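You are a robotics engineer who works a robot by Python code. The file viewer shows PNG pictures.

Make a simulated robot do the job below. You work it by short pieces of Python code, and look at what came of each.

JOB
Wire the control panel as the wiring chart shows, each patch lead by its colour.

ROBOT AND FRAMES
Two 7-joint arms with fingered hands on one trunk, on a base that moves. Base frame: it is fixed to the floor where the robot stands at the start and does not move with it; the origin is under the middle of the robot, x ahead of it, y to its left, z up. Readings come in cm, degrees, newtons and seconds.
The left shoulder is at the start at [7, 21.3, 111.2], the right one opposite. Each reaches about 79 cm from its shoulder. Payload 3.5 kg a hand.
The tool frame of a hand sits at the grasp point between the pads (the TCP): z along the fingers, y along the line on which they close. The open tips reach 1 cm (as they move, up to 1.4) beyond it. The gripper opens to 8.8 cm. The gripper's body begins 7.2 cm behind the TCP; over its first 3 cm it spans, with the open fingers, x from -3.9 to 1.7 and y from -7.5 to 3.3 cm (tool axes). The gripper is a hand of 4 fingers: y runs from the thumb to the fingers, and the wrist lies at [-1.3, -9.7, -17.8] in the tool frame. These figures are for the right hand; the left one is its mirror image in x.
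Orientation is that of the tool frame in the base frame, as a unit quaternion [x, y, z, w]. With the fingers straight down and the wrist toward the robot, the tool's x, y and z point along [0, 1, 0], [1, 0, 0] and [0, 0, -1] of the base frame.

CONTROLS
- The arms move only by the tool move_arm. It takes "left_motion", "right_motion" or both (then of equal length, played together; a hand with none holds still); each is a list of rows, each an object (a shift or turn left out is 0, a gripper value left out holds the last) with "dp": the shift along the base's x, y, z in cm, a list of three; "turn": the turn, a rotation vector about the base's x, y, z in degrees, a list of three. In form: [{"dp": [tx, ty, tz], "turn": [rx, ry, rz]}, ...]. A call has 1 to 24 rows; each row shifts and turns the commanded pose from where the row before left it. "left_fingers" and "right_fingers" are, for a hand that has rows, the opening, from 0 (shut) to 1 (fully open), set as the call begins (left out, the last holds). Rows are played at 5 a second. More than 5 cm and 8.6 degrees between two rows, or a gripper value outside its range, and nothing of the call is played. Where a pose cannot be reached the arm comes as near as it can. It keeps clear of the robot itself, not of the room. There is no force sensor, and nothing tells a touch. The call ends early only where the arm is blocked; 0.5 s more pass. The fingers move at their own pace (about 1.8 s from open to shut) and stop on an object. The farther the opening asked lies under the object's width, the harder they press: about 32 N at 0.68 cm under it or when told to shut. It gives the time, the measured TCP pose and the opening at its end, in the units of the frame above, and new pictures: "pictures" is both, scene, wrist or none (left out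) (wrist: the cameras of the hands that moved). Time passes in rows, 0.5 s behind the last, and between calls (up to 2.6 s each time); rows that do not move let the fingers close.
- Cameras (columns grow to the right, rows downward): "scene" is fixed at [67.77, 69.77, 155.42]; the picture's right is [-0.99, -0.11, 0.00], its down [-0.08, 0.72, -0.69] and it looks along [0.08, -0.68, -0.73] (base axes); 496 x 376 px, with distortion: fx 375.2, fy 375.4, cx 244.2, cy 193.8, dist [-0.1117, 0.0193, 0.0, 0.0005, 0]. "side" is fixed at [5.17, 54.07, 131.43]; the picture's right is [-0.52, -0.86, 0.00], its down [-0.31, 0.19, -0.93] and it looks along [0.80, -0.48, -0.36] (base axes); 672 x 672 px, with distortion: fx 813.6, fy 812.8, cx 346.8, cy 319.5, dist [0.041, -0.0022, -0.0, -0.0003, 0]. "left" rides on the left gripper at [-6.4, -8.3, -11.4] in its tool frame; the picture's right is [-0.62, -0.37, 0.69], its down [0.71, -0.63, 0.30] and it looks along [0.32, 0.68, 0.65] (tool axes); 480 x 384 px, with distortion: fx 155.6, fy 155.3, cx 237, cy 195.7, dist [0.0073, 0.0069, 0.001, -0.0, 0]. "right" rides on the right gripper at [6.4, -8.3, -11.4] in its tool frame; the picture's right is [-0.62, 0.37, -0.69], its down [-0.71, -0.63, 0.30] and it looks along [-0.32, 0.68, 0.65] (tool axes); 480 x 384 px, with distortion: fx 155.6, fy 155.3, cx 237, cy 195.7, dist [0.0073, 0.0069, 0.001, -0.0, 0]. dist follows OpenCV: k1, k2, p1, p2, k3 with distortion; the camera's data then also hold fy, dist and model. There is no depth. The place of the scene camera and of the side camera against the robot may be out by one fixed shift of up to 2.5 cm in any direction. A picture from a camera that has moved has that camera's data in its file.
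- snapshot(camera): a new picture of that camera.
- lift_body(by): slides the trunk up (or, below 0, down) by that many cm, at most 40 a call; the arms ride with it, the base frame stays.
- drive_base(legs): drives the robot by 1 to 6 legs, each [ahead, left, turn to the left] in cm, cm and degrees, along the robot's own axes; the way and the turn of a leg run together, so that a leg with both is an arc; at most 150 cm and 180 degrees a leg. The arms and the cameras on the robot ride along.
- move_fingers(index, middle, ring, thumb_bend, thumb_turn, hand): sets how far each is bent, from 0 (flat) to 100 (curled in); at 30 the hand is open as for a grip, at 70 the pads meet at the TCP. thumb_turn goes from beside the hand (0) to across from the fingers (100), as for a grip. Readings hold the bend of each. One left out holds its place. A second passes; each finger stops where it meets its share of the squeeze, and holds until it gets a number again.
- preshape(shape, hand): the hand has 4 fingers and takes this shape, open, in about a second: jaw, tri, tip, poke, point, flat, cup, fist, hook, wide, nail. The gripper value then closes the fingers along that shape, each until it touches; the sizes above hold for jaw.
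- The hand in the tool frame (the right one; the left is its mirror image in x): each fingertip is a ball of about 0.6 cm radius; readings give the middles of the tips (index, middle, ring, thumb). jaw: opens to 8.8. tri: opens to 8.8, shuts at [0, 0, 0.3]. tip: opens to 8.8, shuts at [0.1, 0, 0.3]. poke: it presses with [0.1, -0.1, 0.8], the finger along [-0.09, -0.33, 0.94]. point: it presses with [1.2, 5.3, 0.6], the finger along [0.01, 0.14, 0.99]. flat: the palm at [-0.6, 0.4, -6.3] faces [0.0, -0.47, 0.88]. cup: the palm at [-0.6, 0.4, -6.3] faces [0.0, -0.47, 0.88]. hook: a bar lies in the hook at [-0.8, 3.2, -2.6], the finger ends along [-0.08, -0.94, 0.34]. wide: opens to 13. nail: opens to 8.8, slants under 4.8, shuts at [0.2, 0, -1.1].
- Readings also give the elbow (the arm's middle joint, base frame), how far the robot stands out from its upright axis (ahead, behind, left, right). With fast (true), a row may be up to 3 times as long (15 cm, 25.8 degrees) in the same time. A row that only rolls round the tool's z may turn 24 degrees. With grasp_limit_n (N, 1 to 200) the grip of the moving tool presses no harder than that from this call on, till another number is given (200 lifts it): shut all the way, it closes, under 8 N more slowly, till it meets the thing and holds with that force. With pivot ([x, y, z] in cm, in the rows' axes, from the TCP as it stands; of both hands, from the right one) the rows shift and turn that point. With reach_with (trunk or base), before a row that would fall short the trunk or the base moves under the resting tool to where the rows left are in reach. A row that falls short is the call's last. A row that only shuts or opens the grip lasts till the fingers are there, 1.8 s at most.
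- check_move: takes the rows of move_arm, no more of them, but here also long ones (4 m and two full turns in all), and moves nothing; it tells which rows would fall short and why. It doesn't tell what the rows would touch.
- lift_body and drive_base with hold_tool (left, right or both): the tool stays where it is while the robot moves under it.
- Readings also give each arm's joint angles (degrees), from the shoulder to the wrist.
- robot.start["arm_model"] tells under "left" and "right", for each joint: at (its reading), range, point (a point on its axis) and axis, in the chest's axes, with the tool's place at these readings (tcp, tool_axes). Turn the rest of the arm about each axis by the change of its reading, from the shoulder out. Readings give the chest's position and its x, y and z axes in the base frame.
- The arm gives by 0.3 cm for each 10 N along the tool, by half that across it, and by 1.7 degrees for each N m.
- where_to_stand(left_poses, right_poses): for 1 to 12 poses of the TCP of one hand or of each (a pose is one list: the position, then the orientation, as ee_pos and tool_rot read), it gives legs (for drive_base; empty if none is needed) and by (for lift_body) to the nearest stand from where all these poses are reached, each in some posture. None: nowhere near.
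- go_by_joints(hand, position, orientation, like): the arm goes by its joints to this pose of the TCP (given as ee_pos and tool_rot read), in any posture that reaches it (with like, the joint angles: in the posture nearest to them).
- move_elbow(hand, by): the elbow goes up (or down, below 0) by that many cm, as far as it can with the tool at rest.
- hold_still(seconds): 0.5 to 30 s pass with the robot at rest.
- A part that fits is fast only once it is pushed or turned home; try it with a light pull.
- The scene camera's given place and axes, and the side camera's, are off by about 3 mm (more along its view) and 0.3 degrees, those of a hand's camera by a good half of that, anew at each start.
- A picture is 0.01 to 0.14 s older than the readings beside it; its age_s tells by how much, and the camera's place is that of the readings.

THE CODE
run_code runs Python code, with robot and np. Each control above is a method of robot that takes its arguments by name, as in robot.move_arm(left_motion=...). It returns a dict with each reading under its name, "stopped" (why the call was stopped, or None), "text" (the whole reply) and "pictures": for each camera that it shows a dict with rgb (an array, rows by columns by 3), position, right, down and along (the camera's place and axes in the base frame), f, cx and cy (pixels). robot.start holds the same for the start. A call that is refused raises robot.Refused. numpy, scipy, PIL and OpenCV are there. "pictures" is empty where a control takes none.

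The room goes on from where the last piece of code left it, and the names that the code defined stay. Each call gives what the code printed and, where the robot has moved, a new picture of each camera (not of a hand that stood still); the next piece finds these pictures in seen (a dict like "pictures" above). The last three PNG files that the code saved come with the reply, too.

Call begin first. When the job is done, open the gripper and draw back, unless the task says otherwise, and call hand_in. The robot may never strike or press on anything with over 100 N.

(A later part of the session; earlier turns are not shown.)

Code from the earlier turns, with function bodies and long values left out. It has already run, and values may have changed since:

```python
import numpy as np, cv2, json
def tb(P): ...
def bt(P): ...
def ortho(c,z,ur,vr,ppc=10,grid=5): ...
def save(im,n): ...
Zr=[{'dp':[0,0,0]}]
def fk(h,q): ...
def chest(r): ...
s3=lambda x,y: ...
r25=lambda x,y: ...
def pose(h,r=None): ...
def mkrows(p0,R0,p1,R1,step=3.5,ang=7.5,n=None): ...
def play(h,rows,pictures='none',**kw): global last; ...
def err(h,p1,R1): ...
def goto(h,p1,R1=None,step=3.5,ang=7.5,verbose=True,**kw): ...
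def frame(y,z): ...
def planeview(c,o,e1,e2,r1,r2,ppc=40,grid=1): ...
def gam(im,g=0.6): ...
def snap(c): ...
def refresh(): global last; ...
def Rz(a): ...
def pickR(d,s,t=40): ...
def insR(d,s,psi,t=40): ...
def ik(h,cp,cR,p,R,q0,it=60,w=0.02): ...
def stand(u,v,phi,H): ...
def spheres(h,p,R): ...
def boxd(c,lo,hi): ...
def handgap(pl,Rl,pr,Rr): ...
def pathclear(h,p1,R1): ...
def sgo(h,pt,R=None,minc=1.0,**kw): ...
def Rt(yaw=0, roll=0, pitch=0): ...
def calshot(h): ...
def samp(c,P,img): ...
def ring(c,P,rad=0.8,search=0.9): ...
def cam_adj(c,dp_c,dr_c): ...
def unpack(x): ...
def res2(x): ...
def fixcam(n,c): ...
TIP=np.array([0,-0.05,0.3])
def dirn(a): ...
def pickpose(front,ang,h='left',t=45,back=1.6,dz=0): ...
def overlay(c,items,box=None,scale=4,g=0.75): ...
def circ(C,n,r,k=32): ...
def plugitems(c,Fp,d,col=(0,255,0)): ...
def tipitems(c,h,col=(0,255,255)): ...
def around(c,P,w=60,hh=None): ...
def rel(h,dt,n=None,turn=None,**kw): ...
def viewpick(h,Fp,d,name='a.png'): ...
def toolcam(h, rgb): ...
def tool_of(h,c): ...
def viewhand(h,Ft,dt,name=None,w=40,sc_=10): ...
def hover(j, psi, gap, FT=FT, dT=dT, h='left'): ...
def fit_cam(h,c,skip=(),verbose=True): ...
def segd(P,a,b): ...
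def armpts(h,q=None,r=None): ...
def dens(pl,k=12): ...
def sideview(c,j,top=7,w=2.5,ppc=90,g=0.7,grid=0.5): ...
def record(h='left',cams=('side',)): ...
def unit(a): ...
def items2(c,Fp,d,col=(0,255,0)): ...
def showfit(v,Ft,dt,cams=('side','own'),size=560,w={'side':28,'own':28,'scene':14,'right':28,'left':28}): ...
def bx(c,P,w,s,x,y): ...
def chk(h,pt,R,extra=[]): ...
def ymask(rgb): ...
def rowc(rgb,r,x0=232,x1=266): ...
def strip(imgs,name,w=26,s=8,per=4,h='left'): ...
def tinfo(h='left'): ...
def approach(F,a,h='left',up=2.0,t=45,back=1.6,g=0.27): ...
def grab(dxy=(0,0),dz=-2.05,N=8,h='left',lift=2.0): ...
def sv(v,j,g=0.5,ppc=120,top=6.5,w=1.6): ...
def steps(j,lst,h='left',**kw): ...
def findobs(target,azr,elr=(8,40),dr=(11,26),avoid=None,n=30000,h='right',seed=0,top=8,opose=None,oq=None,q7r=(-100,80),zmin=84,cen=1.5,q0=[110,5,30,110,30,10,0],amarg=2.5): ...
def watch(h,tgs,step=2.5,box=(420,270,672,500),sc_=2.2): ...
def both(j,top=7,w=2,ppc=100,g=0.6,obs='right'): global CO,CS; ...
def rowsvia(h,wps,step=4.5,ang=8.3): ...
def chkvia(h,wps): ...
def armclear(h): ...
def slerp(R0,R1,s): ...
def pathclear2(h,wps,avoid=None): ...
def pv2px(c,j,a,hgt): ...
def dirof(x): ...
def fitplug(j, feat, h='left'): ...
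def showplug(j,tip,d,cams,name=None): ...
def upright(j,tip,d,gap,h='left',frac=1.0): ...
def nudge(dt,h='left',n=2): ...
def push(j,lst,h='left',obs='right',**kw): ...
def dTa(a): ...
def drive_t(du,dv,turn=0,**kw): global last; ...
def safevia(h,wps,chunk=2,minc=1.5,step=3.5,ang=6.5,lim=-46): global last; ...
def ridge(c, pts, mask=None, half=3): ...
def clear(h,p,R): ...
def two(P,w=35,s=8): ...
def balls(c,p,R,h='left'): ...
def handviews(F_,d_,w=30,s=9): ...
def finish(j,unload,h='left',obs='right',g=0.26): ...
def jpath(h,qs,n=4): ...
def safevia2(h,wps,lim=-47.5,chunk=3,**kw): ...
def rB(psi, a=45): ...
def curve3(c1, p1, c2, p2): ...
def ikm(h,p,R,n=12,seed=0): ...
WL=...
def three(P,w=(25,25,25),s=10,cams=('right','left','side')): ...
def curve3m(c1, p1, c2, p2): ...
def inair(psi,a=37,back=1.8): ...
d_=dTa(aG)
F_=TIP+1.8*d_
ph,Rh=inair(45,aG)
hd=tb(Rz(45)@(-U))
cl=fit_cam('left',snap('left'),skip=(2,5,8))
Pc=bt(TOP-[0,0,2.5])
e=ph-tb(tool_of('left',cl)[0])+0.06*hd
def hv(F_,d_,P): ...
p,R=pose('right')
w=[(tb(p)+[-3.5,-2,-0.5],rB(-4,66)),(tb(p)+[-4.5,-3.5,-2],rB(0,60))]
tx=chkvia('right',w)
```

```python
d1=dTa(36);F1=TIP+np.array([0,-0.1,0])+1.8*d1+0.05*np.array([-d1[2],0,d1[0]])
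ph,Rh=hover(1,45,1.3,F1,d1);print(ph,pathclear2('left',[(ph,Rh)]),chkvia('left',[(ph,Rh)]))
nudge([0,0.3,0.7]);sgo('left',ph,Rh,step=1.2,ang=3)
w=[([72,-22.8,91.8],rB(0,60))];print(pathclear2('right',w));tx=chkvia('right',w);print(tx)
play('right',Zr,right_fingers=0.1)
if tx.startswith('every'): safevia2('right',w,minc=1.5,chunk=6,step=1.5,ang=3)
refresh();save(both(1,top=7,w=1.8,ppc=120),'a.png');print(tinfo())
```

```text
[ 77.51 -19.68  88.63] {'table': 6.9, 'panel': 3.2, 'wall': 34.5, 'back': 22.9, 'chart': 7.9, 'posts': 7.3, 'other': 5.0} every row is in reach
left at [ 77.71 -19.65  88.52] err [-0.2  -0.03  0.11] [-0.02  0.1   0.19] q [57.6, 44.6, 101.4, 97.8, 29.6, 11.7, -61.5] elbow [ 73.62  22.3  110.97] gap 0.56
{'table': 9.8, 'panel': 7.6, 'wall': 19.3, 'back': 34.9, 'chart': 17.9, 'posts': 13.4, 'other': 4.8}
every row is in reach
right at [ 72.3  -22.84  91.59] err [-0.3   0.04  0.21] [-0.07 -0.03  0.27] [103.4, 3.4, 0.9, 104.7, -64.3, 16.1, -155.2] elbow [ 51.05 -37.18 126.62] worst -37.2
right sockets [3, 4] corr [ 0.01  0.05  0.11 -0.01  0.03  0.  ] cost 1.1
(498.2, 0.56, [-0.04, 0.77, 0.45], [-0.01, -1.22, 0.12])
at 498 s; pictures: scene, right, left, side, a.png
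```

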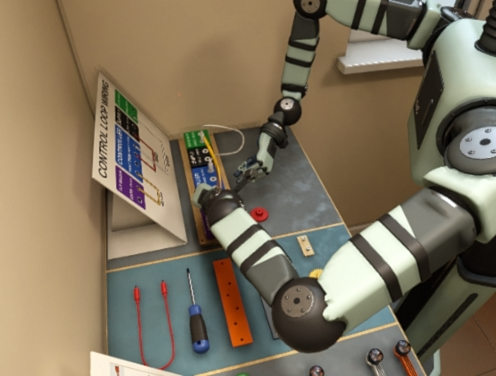

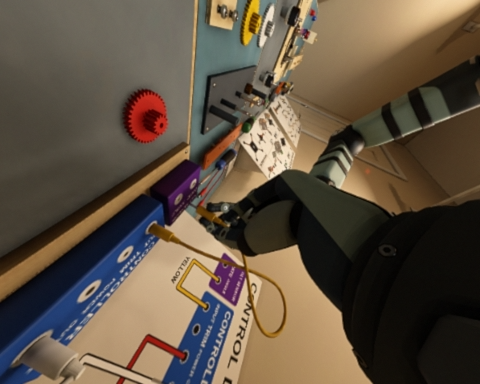

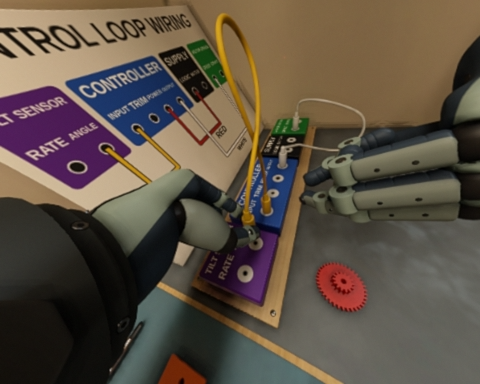

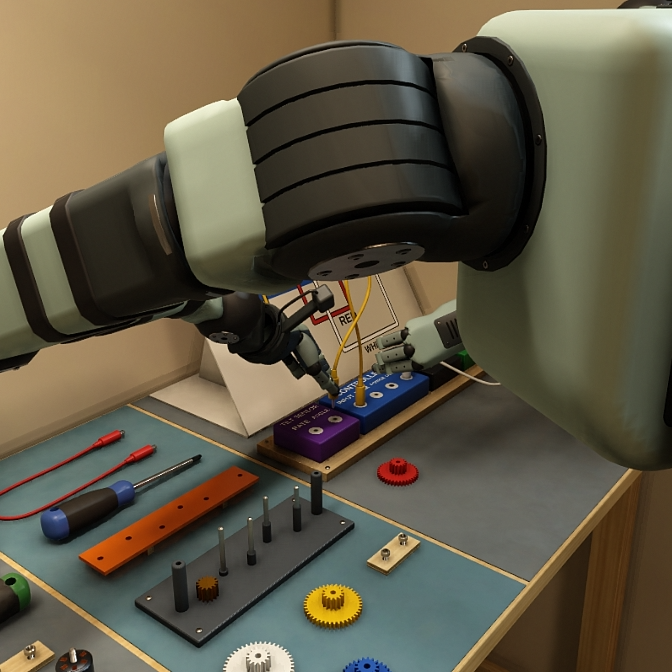

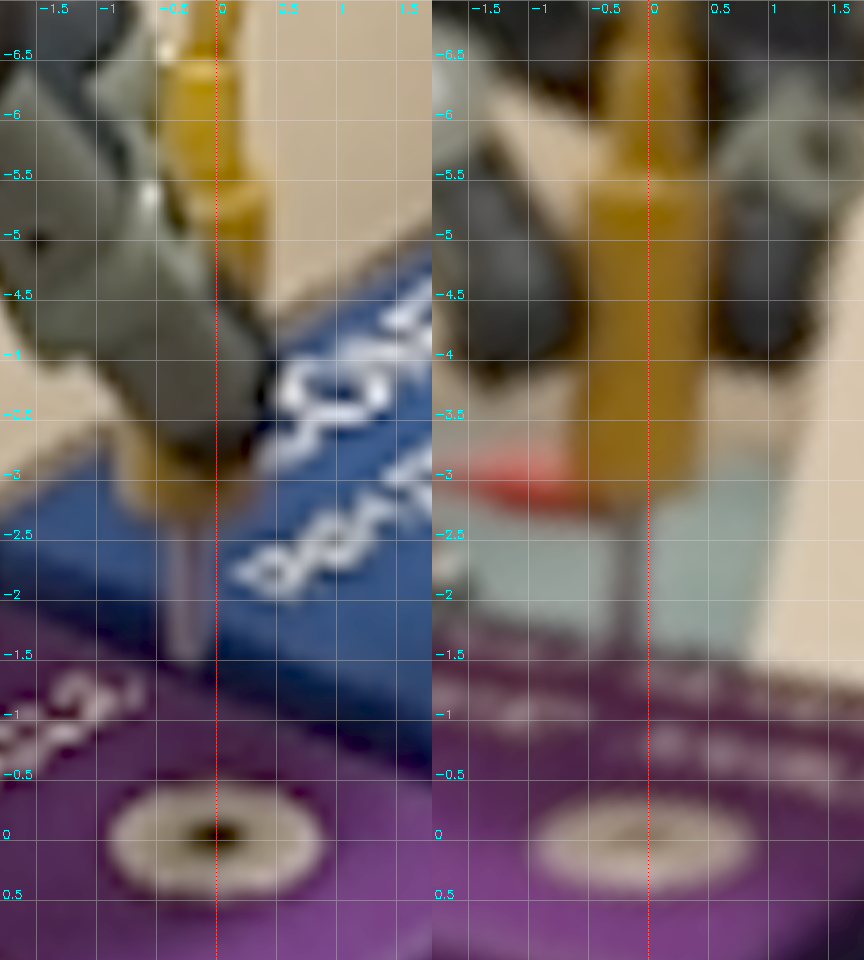

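```python
tip,d=fitplug(1,[(CS,0,-.23,1.45,.7),(CS,1.4,-.22,2.9,.3),(CS,4,-.16,5.45,.5),(CS,5,-.13,6.45,1),(CO,0,-.16,1.5,.2),(CO,1.4,-.09,2.95,.5),(CO,4,.03,5.5,.5),(CO,5,.08,6.5,.1)])
upright(1,tip,d,0.3)
save(both(1,top=5.6,w=1.5,ppc=150),'a.png')
```

```text
tip [0.11 0.24 1.46] tilt deg [-0.51  2.57] res [-0.01 -0.04  0.01 -0.02  0.    0.01 -0.    0.04  0.01  0.01  0.   -0.02 -0.01 -0.01 -0.01 -0.  ]
right sockets [3, 4] corr [ 0.01  0.05  0.1  -0.01  0.03  0.  ] cost 1.1
at 499 s; pictures: scene, left, side, a.png
```

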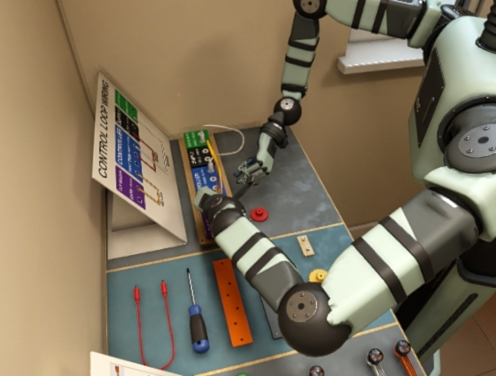

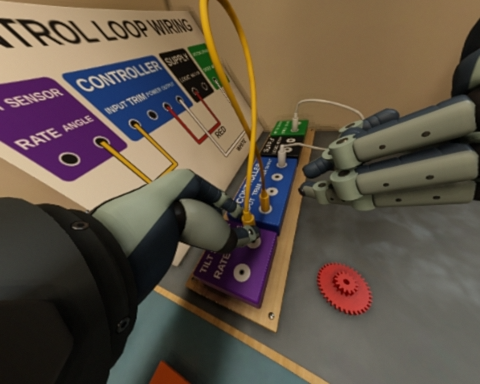

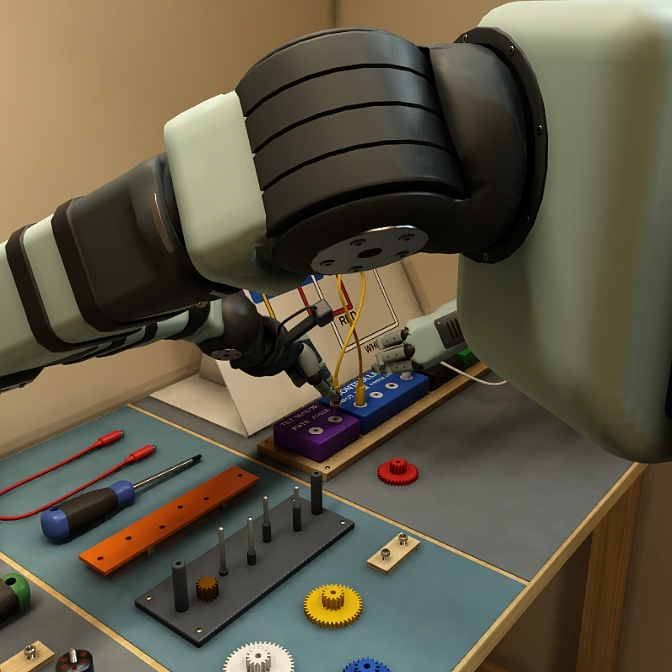

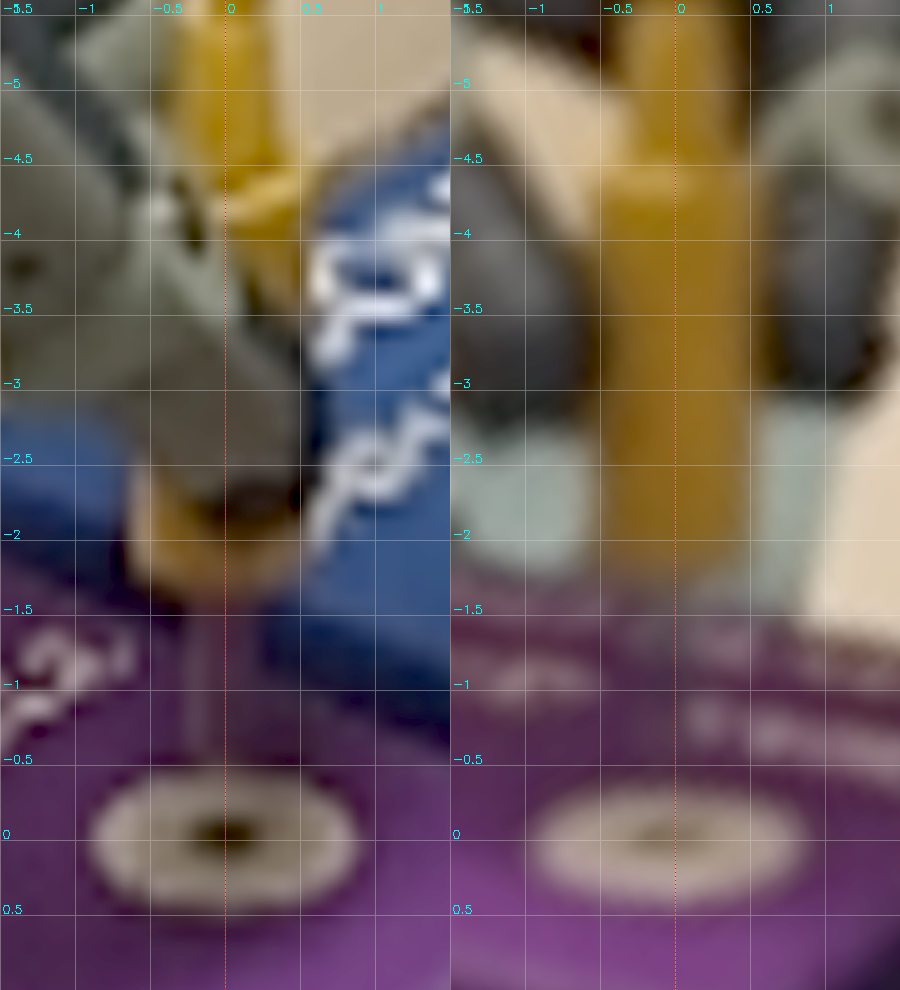

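```python
push(1,[-0.35,-0.25,-0.3])
```

```text
-0.35 [ 77.5  -19.81  87.08] (500.0, 0.56, [-0.04, 0.77, 0.45], [-0.01, -1.22, 0.12])
-0.25 [ 77.59 -19.85  86.97] (501.3, 0.56, [-0.04, 0.77, 0.45], [-0.01, -1.22, 0.12])
-0.3 [ 77.53 -19.73  86.69] (502.5, 0.56, [-0.04, 0.77, 0.45], [-0.1, -1.17, 0.21])
at 503 s; pictures: scene, left, side, a.png
```

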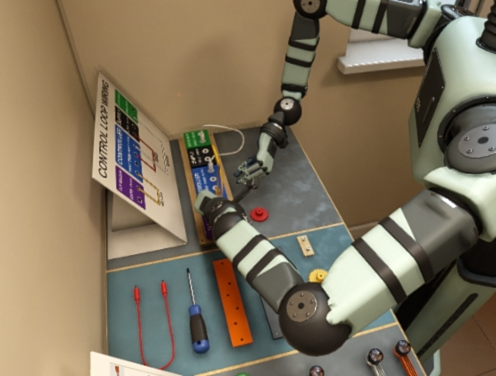

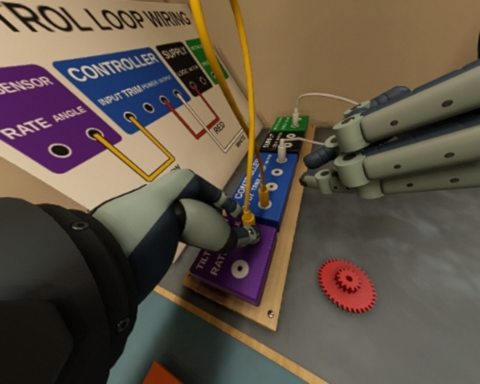

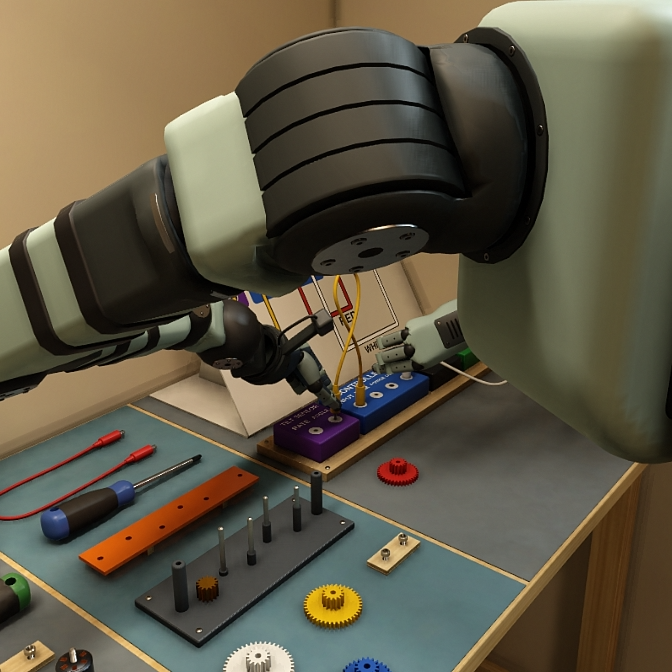

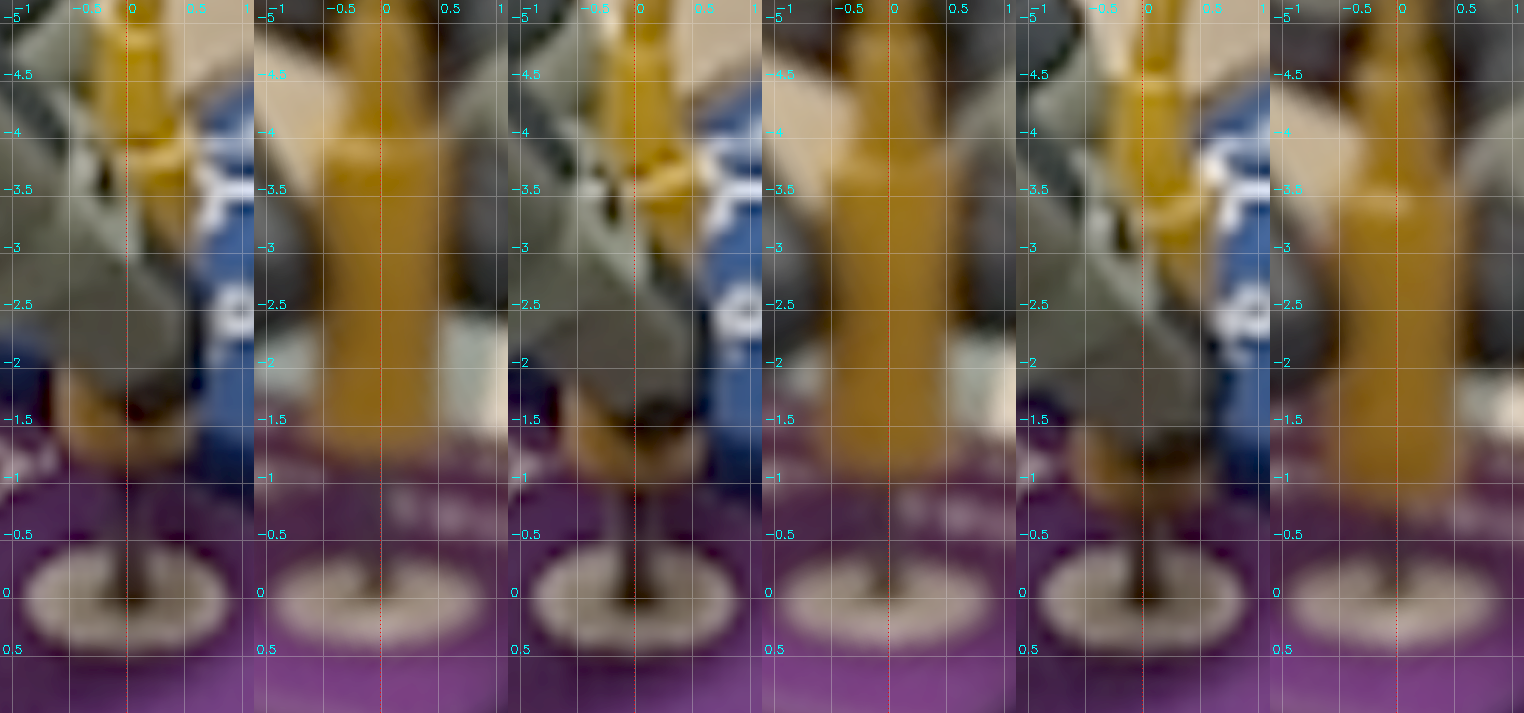

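```python
push(1,[[0,0.03,-0.35],[0.02,0.06,-0.35],[0.04,0.1,-0.35]],left_fingers=0,grasp_limit_n=18)
```

```text
[0, 0.03, -0.35] [ 77.63 -19.8   86.35] (503.8, 0.52, [-0.09, 0.75, 0.4], [-0.19, -1.07, 0.18])
[0.02, 0.06, -0.35] [ 77.57 -19.85  86.19] (504.6, 0.52, [-0.09, 0.75, 0.4], [-0.19, -1.07, 0.18])
[0.04, 0.1, -0.35] [ 77.63 -19.78  85.93] (505.3, 0.52, [-0.09, 0.75, 0.4], [-0.19, -1.07, 0.18])
at 505 s; pictures: scene, left, side, a.png
```

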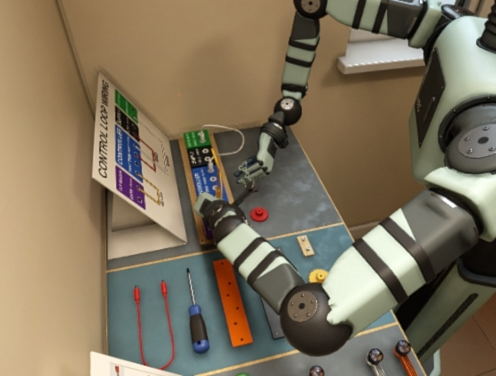

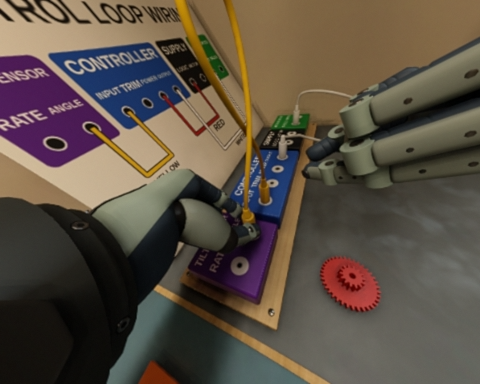

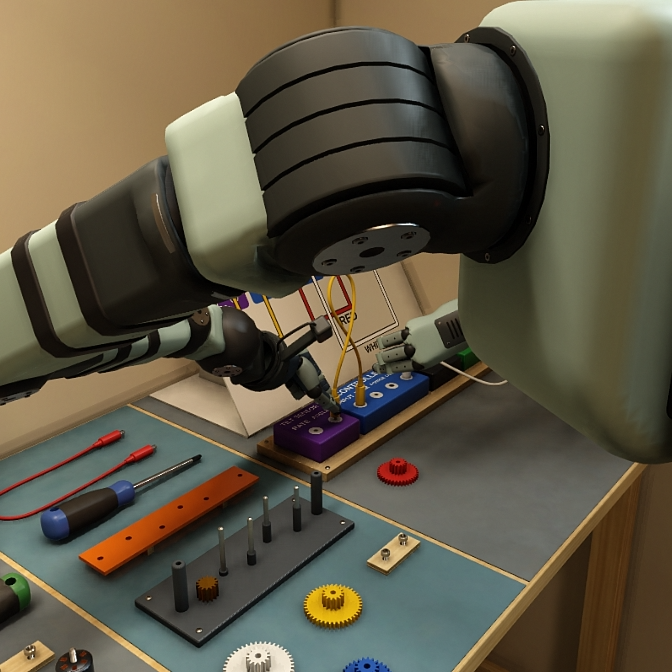

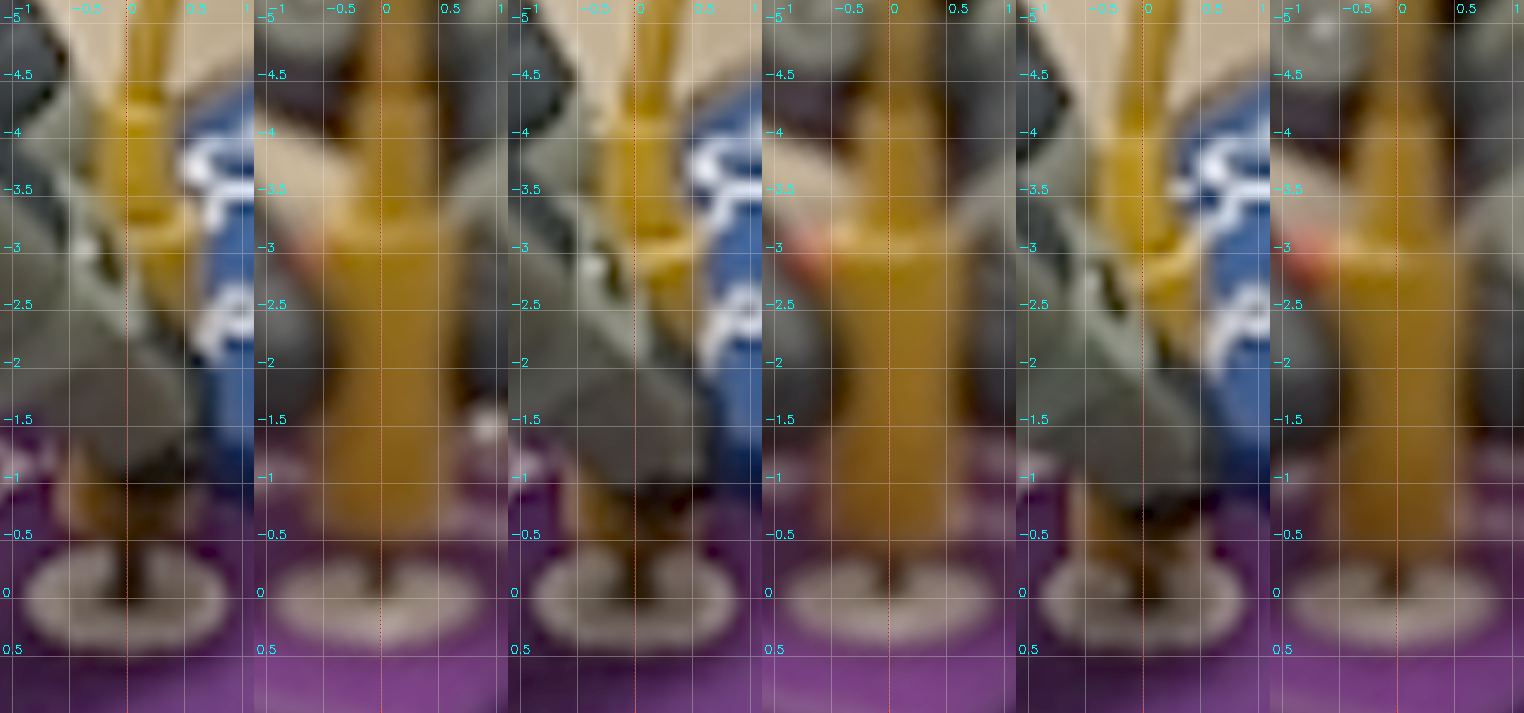

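```python
push(1,[[0.0,0.12,-0.35],[0.02,0.12,-0.35]],left_fingers=0,grasp_limit_n=24)
```

```text
[0.0, 0.12, -0.35] [ 77.59 -19.77  85.88] (506.0, 0.51, [-0.09, 0.75, 0.4], [-0.19, -0.95, 0.1])
[0.02, 0.12, -0.35] [ 77.6  -19.59  85.59] (506.9, 0.47, [-0.09, 0.75, 0.4], [-0.19, -0.95, 0.1])
at 507 s; pictures: scene, left, side, a.png
```

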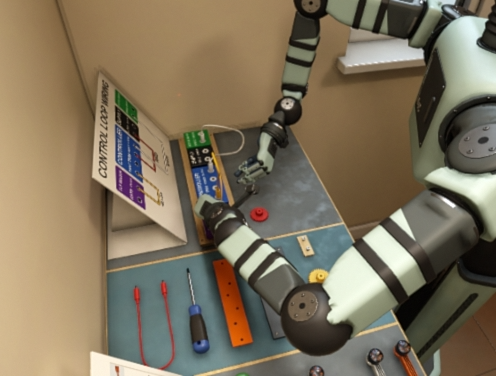

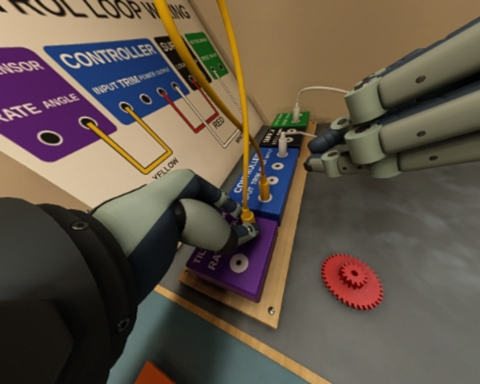

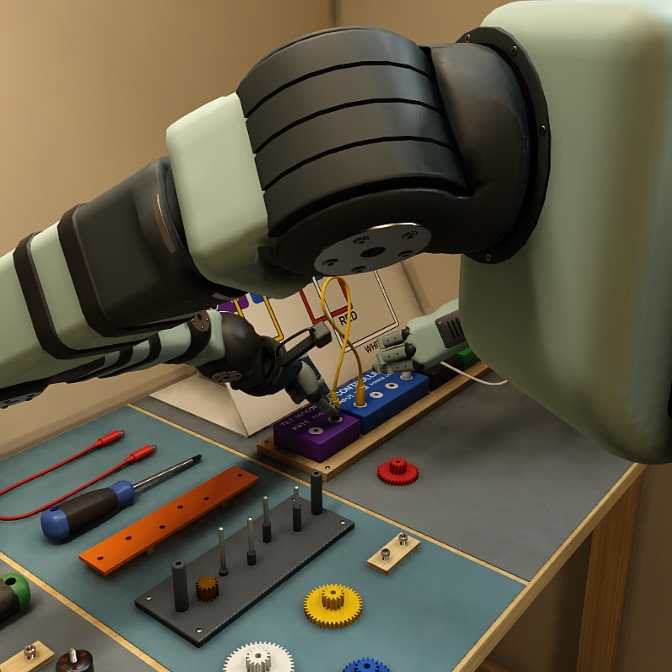

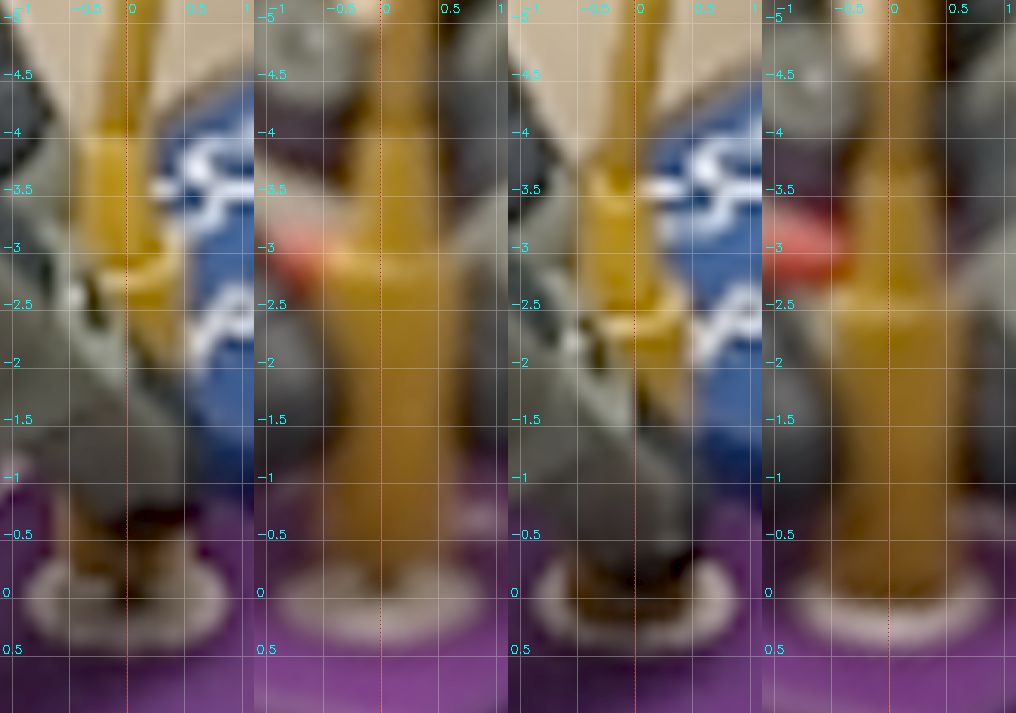

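```python
push(1,[[-0.08,-0.36,0.7]],left_fingers=0,grasp_limit_n=16)
finish(1,[0,0,0.3])
```

```text
[-0.08, -0.36, 0.7] [ 77.51 -19.58  85.67] (507.9, 0.48, [-0.09, 0.75, 0.4], [0.01, -1.11, 0.19])
[0, 0, 0.3] [ 77.44 -19.7   85.65] (509.0, 0.48, [-0.57, 0.67, 0.44], [0.14, -1.02, 0.17])
[0, 0, 0.3] [ 77.04 -20.13  86.15] (510.1, 0.4, [-0.23, 0.33, 0.28], [-0.36, -0.68, 0.11])
right sockets [0, 3, 4] corr [ 0.02  0.05  0.24 -0.03  0.04 -0.  ] cost 3.4
at 513 s; pictures: scene, left, side, a.png, b.png
```

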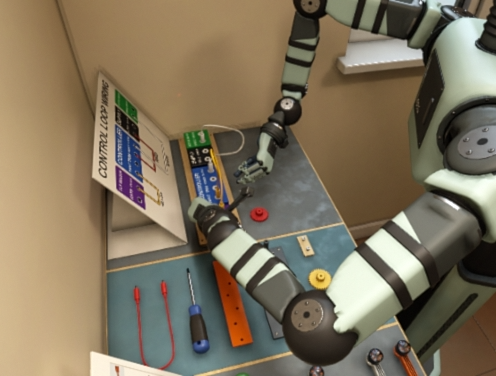

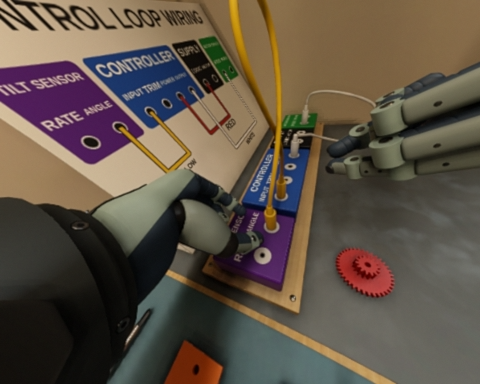

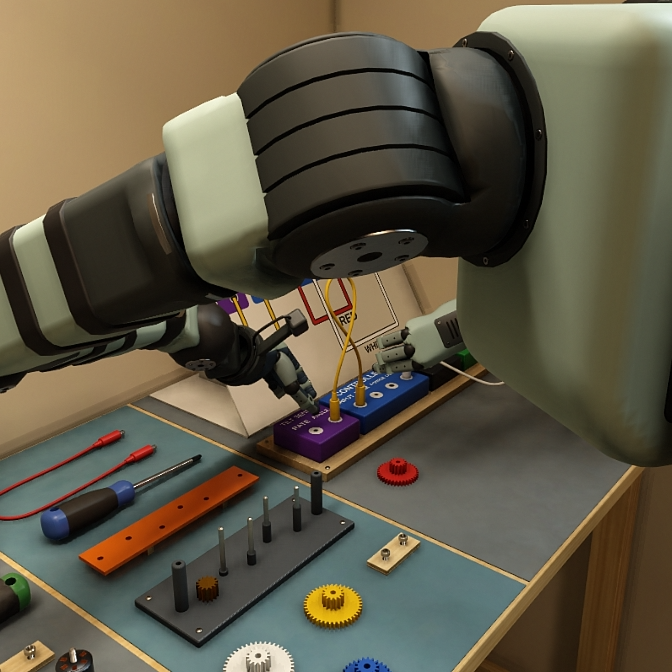

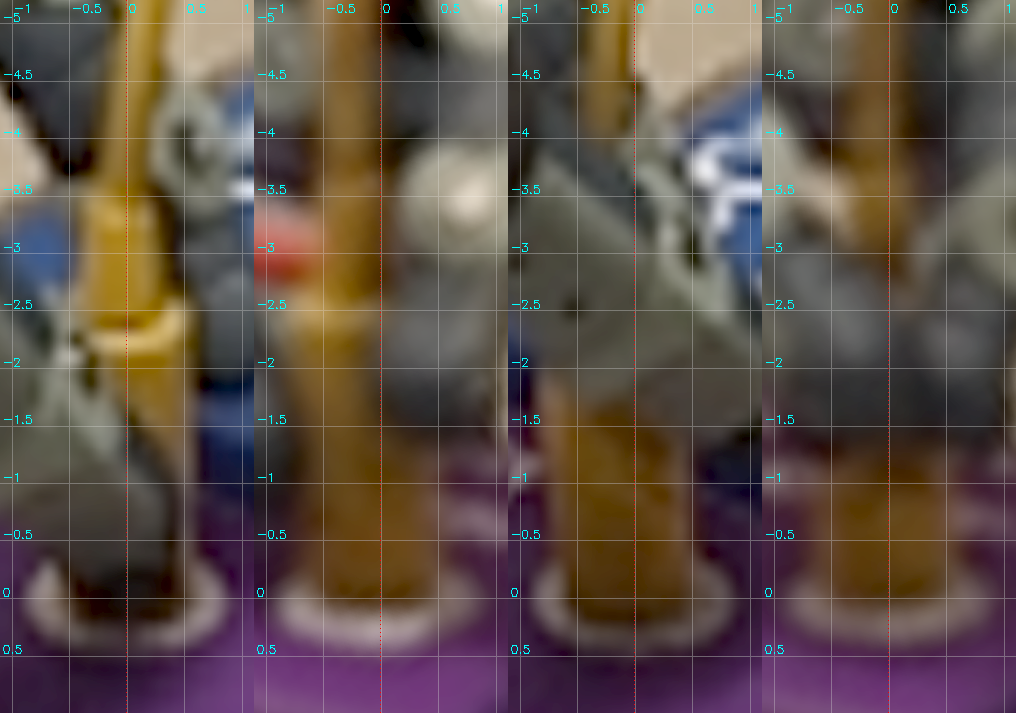

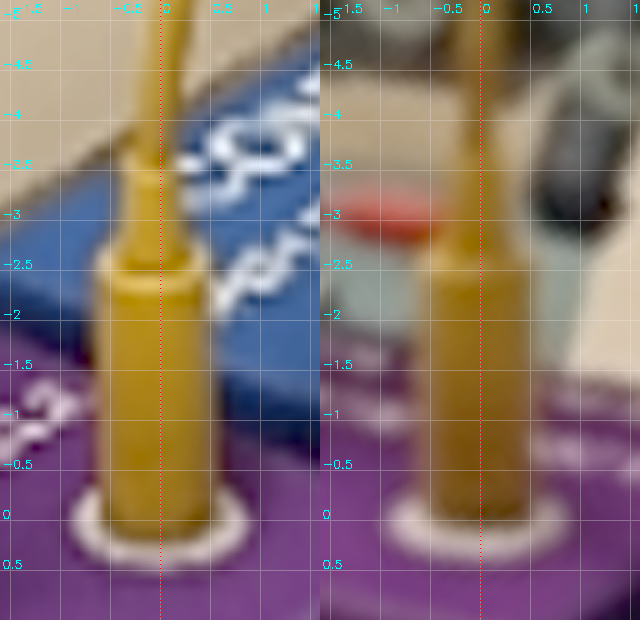

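```python
w=[([68,-30,95],rB(-10,55)),([68,-36,97],rB(-20,48))];print(pathclear2('right',w,WL));tx=chkvia('right',w);print(tx)
if tx.startswith('every'): safevia2('right',w,minc=1.5,chunk=4)
p,R=pose('left');w=[(tb(p)+[2,4,2.5],R),(tb(p)+[2,9,6],R)];print(pathclear2('left',w))
for k in w: sgo('left',*k,step=2)
last=robot.hold_still(seconds=1.5)
cr=fit_cam('right',snap('right'),skip=(1,2,5,8));cl=fit_cam('left',snap('left'),skip=(1,2,5,8));cd=fixcam('side',snap('side'));cs=fixcam('scene',snap('scene'))
Pl=bt([77,-22,94])
save(np.hstack([overlay(c,[],around(c,Pl,w),200//w,g=.7) for c,w in((cr,100),(cl,100),(cd,100),(cs,50))]),'a.png')
```

```text
{'table': 9.7, 'panel': 7.4, 'wall': 11.9, 'back': 34.7, 'chart': 17.7, 'posts': 13.4, 'other': 7.5, 'lead': 11.0}
every row is in reach
right at [ 67.85 -29.72  94.91] err [ 0.15 -0.28  0.09] [ 0.08  0.17 -0.59] [112.9, 11.0, -7.6, 116.5, -65.8, 14.7, -154.5] elbow [ 47.76 -39.99 132.1 ] worst -40.0
right at [ 68.1  -36.02  96.88] err [-0.1   0.02  0.12] [ 0.13 -0.15 -0.02] [121.4, 11.9, -11.9, 115.1, -59.0, 13.3, -136.2] elbow [ 45.82 -39.96 135.24] worst -40.0
{'table': 5.8, 'panel': 2.0, 'wall': 37.8, 'back': 19.4, 'chart': 5.6, 'posts': 7.5, 'other': 20.5}
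left at [ 81.12 -13.87  89.38] err [-0.05  0.14 -0.1 ] [-0.17 -0.08 -0.21] q [55.6, 54.3, 103.1, 97.7, 26.7, 1.6, -65.9] elbow [ 72.35  27.05 112.87] gap 2.31
left at [81.28 -8.76 92.83] err [-0.22  0.03 -0.05] [-0.17 -0.08 -0.21] q [55.5, 65.0, 106.5, 105.7, 29.5, -1.9, -64.1] elbow [ 70.63  31.86 115.41] gap 2.31
right sockets [0, 3, 4, 7, 9] corr [0.03 0.03 0.11 0.03 0.06 0.01] cost 1.2
left sockets [0] corr [-0.08  0.02  0.03 -0.01 -0.04  0.01] cost 0.5
at 519 s; pictures: scene, right, left, side, a.png
```

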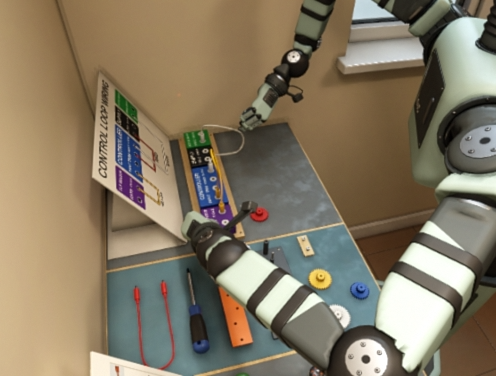

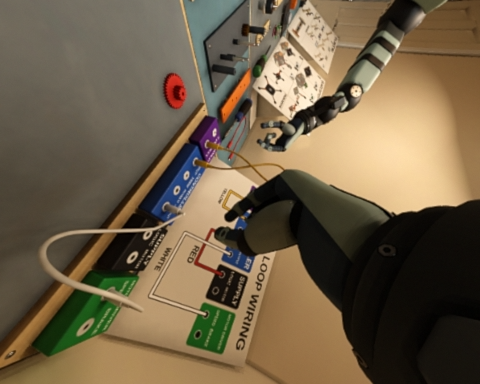

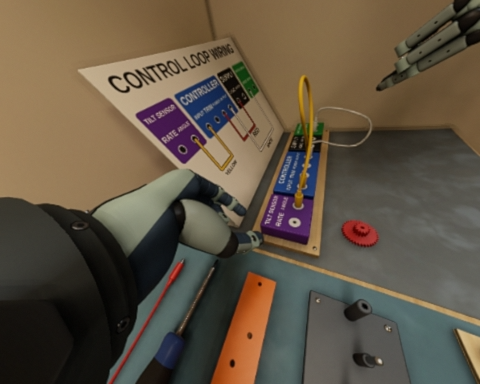

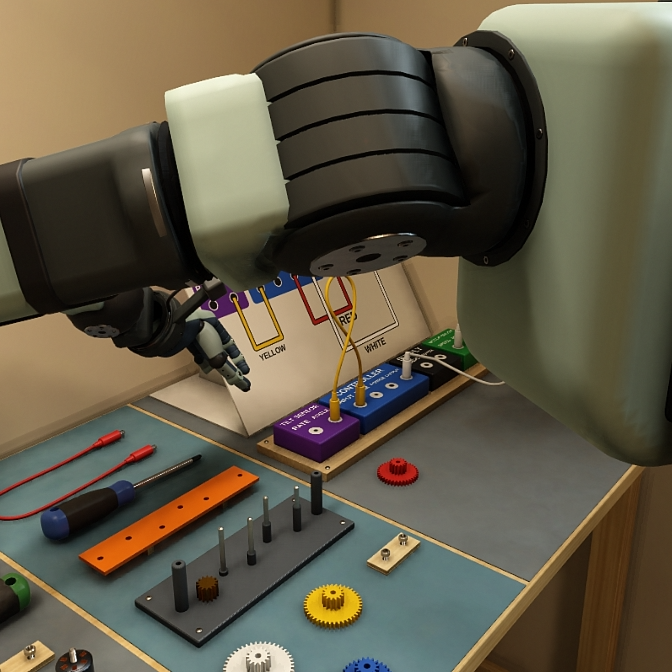

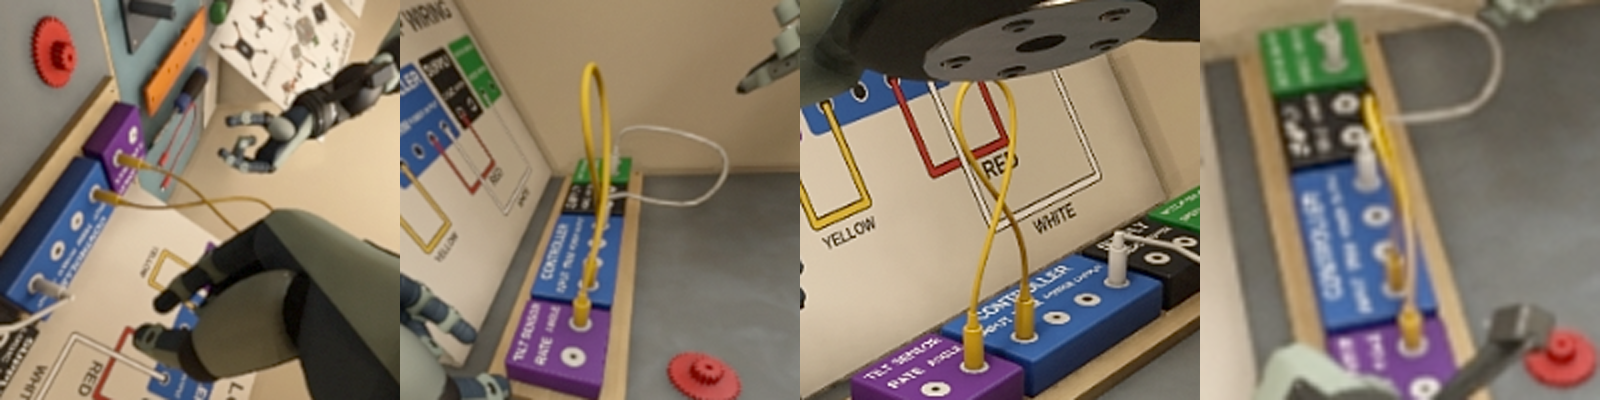

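```python
def rA(psi,a): return hover(0,psi,0,TIP,dTa(a))[1]
Rp=rA(50,70)
YUP=dens([(77.3,-19.7,84),(77.3,-19.7,88),(77.3,-22,93),(77.5,-23.8,98),(77.8,-21.5,102),(78,-19,99),(77.8,-21,95),(77.3,-24.5,90),(77.3,-24.7,84)],5)
w=[([83,-14,96],Rp),([81.3,-26,95.5],Rp)];print(pathclear2('left',w,YUP))
w2=[([74,-26,94.8],Rp),([70.3,-26,92],Rp)];print(pathclear2('left',w+w2));tx=chkvia('left',w+w2);print(tx)
if tx.startswith('every'):
    play('left',Zr,left_fingers=0.05)
    ims=[]
    for k in w+w2:
        sgo('left',*k,step=2);ims.append(np.vstack([overlay(fixcam('side',snap('side')),[],(270,260,470,460),2),cv2.resize(overlay(fixcam('right',snap('right')),[],(120,40,340,260),2),(400,400))]))
    save(np.hstack(ims),'a.png')
```

```text
{'table': 11.9, 'panel': 9.1, 'wall': 29.8, 'back': 16.6, 'chart': 4.9, 'posts': 8.8, 'other': 13.3, 'lead': 2.2}
{'table': 9.8, 'panel': 6.0, 'wall': 29.8, 'back': 16.6, 'chart': 4.9, 'posts': 6.8, 'other': 7.8}
every row is in reach
left at [ 82.94 -13.99  95.83] err [ 0.06 -0.01  0.17] [0.37 0.14 0.11] q [47.8, 55.5, 110.9, 88.6, 14.5, -25.7, -47.0] elbow [ 71.34  28.69 111.17] gap 0.43
left at [ 81.15 -25.99  95.45] err [ 0.15 -0.01  0.05] [-0.33  0.05 -0.09] q [52.5, 36.7, 109.9, 79.4, 17.1, -15.0, -47.9] elbow [ 73.01  19.26 108.69] gap 0.43
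left at [ 74.01 -26.25  94.8 ] err [-0.01  0.25  0.  ] [-0.25  0.1  -0.24] q [45.2, 39.0, 110.2, 94.4, 12.9, -3.3, -49.4] elbow [ 71.03  21.14 106.15] gap 0.43
left at [ 70.18 -25.84  92.09] err [ 0.12 -0.16 -0.09] [ 0.17 -0.2   0.39] q [40.5, 38.7, 107.2, 97.2, 7.6, -1.4, -53.1] elbow [ 69.83  21.87 104.94] gap 0.43
at 526 s; pictures: scene, left, side, a.png
```

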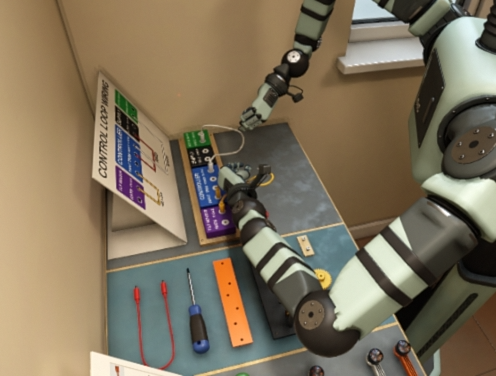

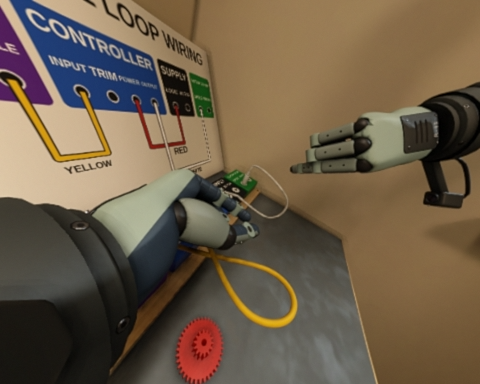

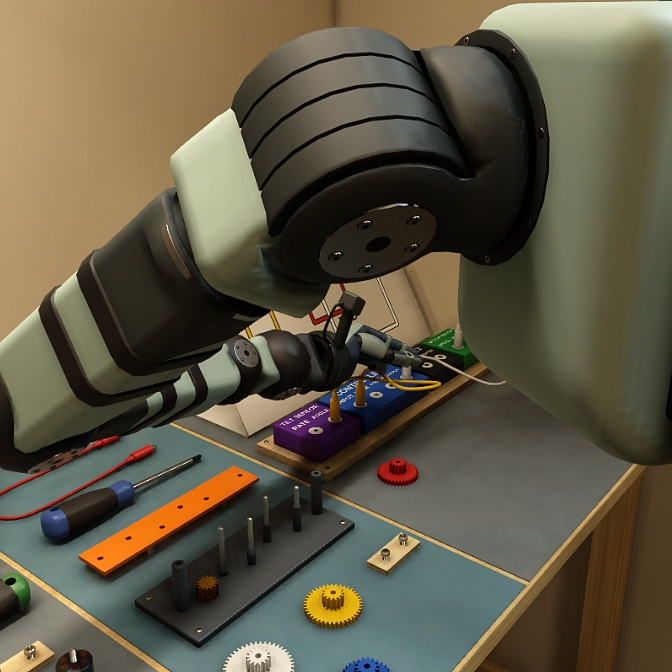

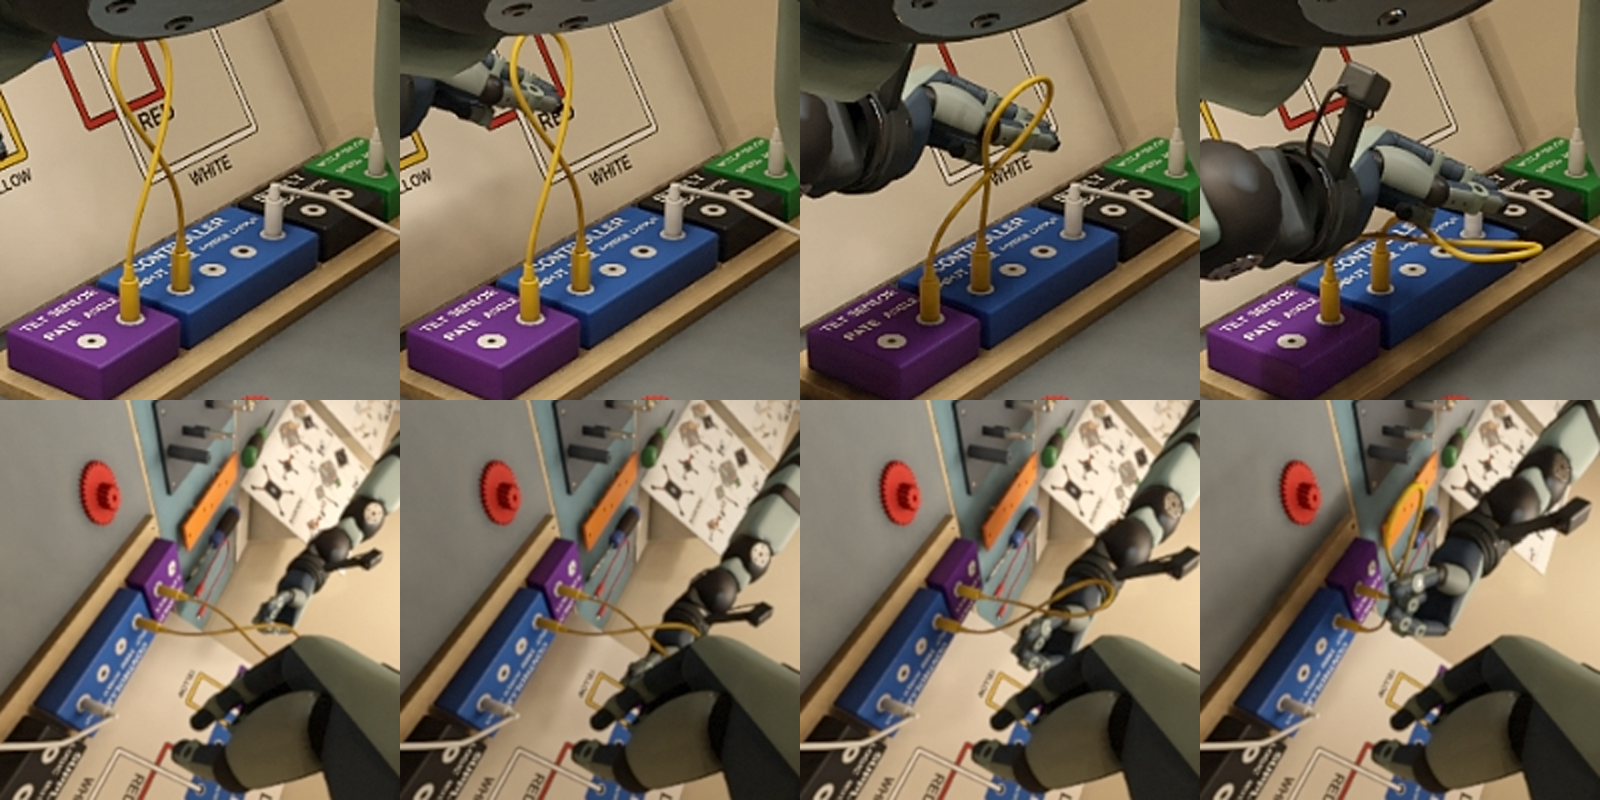

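```python
ims=[]
for k in [([68.8,-26,90],Rp),([70.5,-26,93],Rp),([75,-26,96],Rp),([81.5,-26,96],Rp)]:
    sgo('left',*k,step=1.2);refresh();ims.append(np.vstack([overlay(fixcam('side',snap('side')),[],(270,260,470,460),2),cv2.resize(overlay(fixcam('right',snap('right')),[],(120,40,340,260),2),(400,400))]))
save(np.hstack(ims),'a.png')
```

```text
left at [ 68.93 -25.81  90.02] err [-0.13 -0.19 -0.02] [ 0.16 -0.22 -0.19] q [38.2, 37.3, 105.6, 96.0, 4.6, -1.2, -55.5] elbow [ 68.78  21.5  104.25] gap 0.43
left at [ 70.34 -26.24  93.04] err [ 0.16  0.24 -0.04] [ 0.04  0.25 -0.14] q [41.3, 38.6, 107.9, 98.1, 8.4, 0.1, -52.5] elbow [ 70.24  21.6  105.24] gap 0.43
left at [ 75.09 -25.92  95.87] err [-0.09 -0.08  0.13] [-0.4   0.3  -0.11] q [48.0, 40.1, 109.2, 94.3, 13.4, -4.2, -47.4] elbow [ 71.86  21.32 107.86] gap 0.43
left at [ 81.64 -26.05  95.83] err [-0.14  0.05  0.17] [ 0.17 -0.34  0.07] q [52.9, 36.4, 110.4, 78.3, 17.8, -16.1, -47.8] elbow [ 72.95  18.93 108.77] gap 0.43
at 533 s; pictures: scene, left, side, a.png
```

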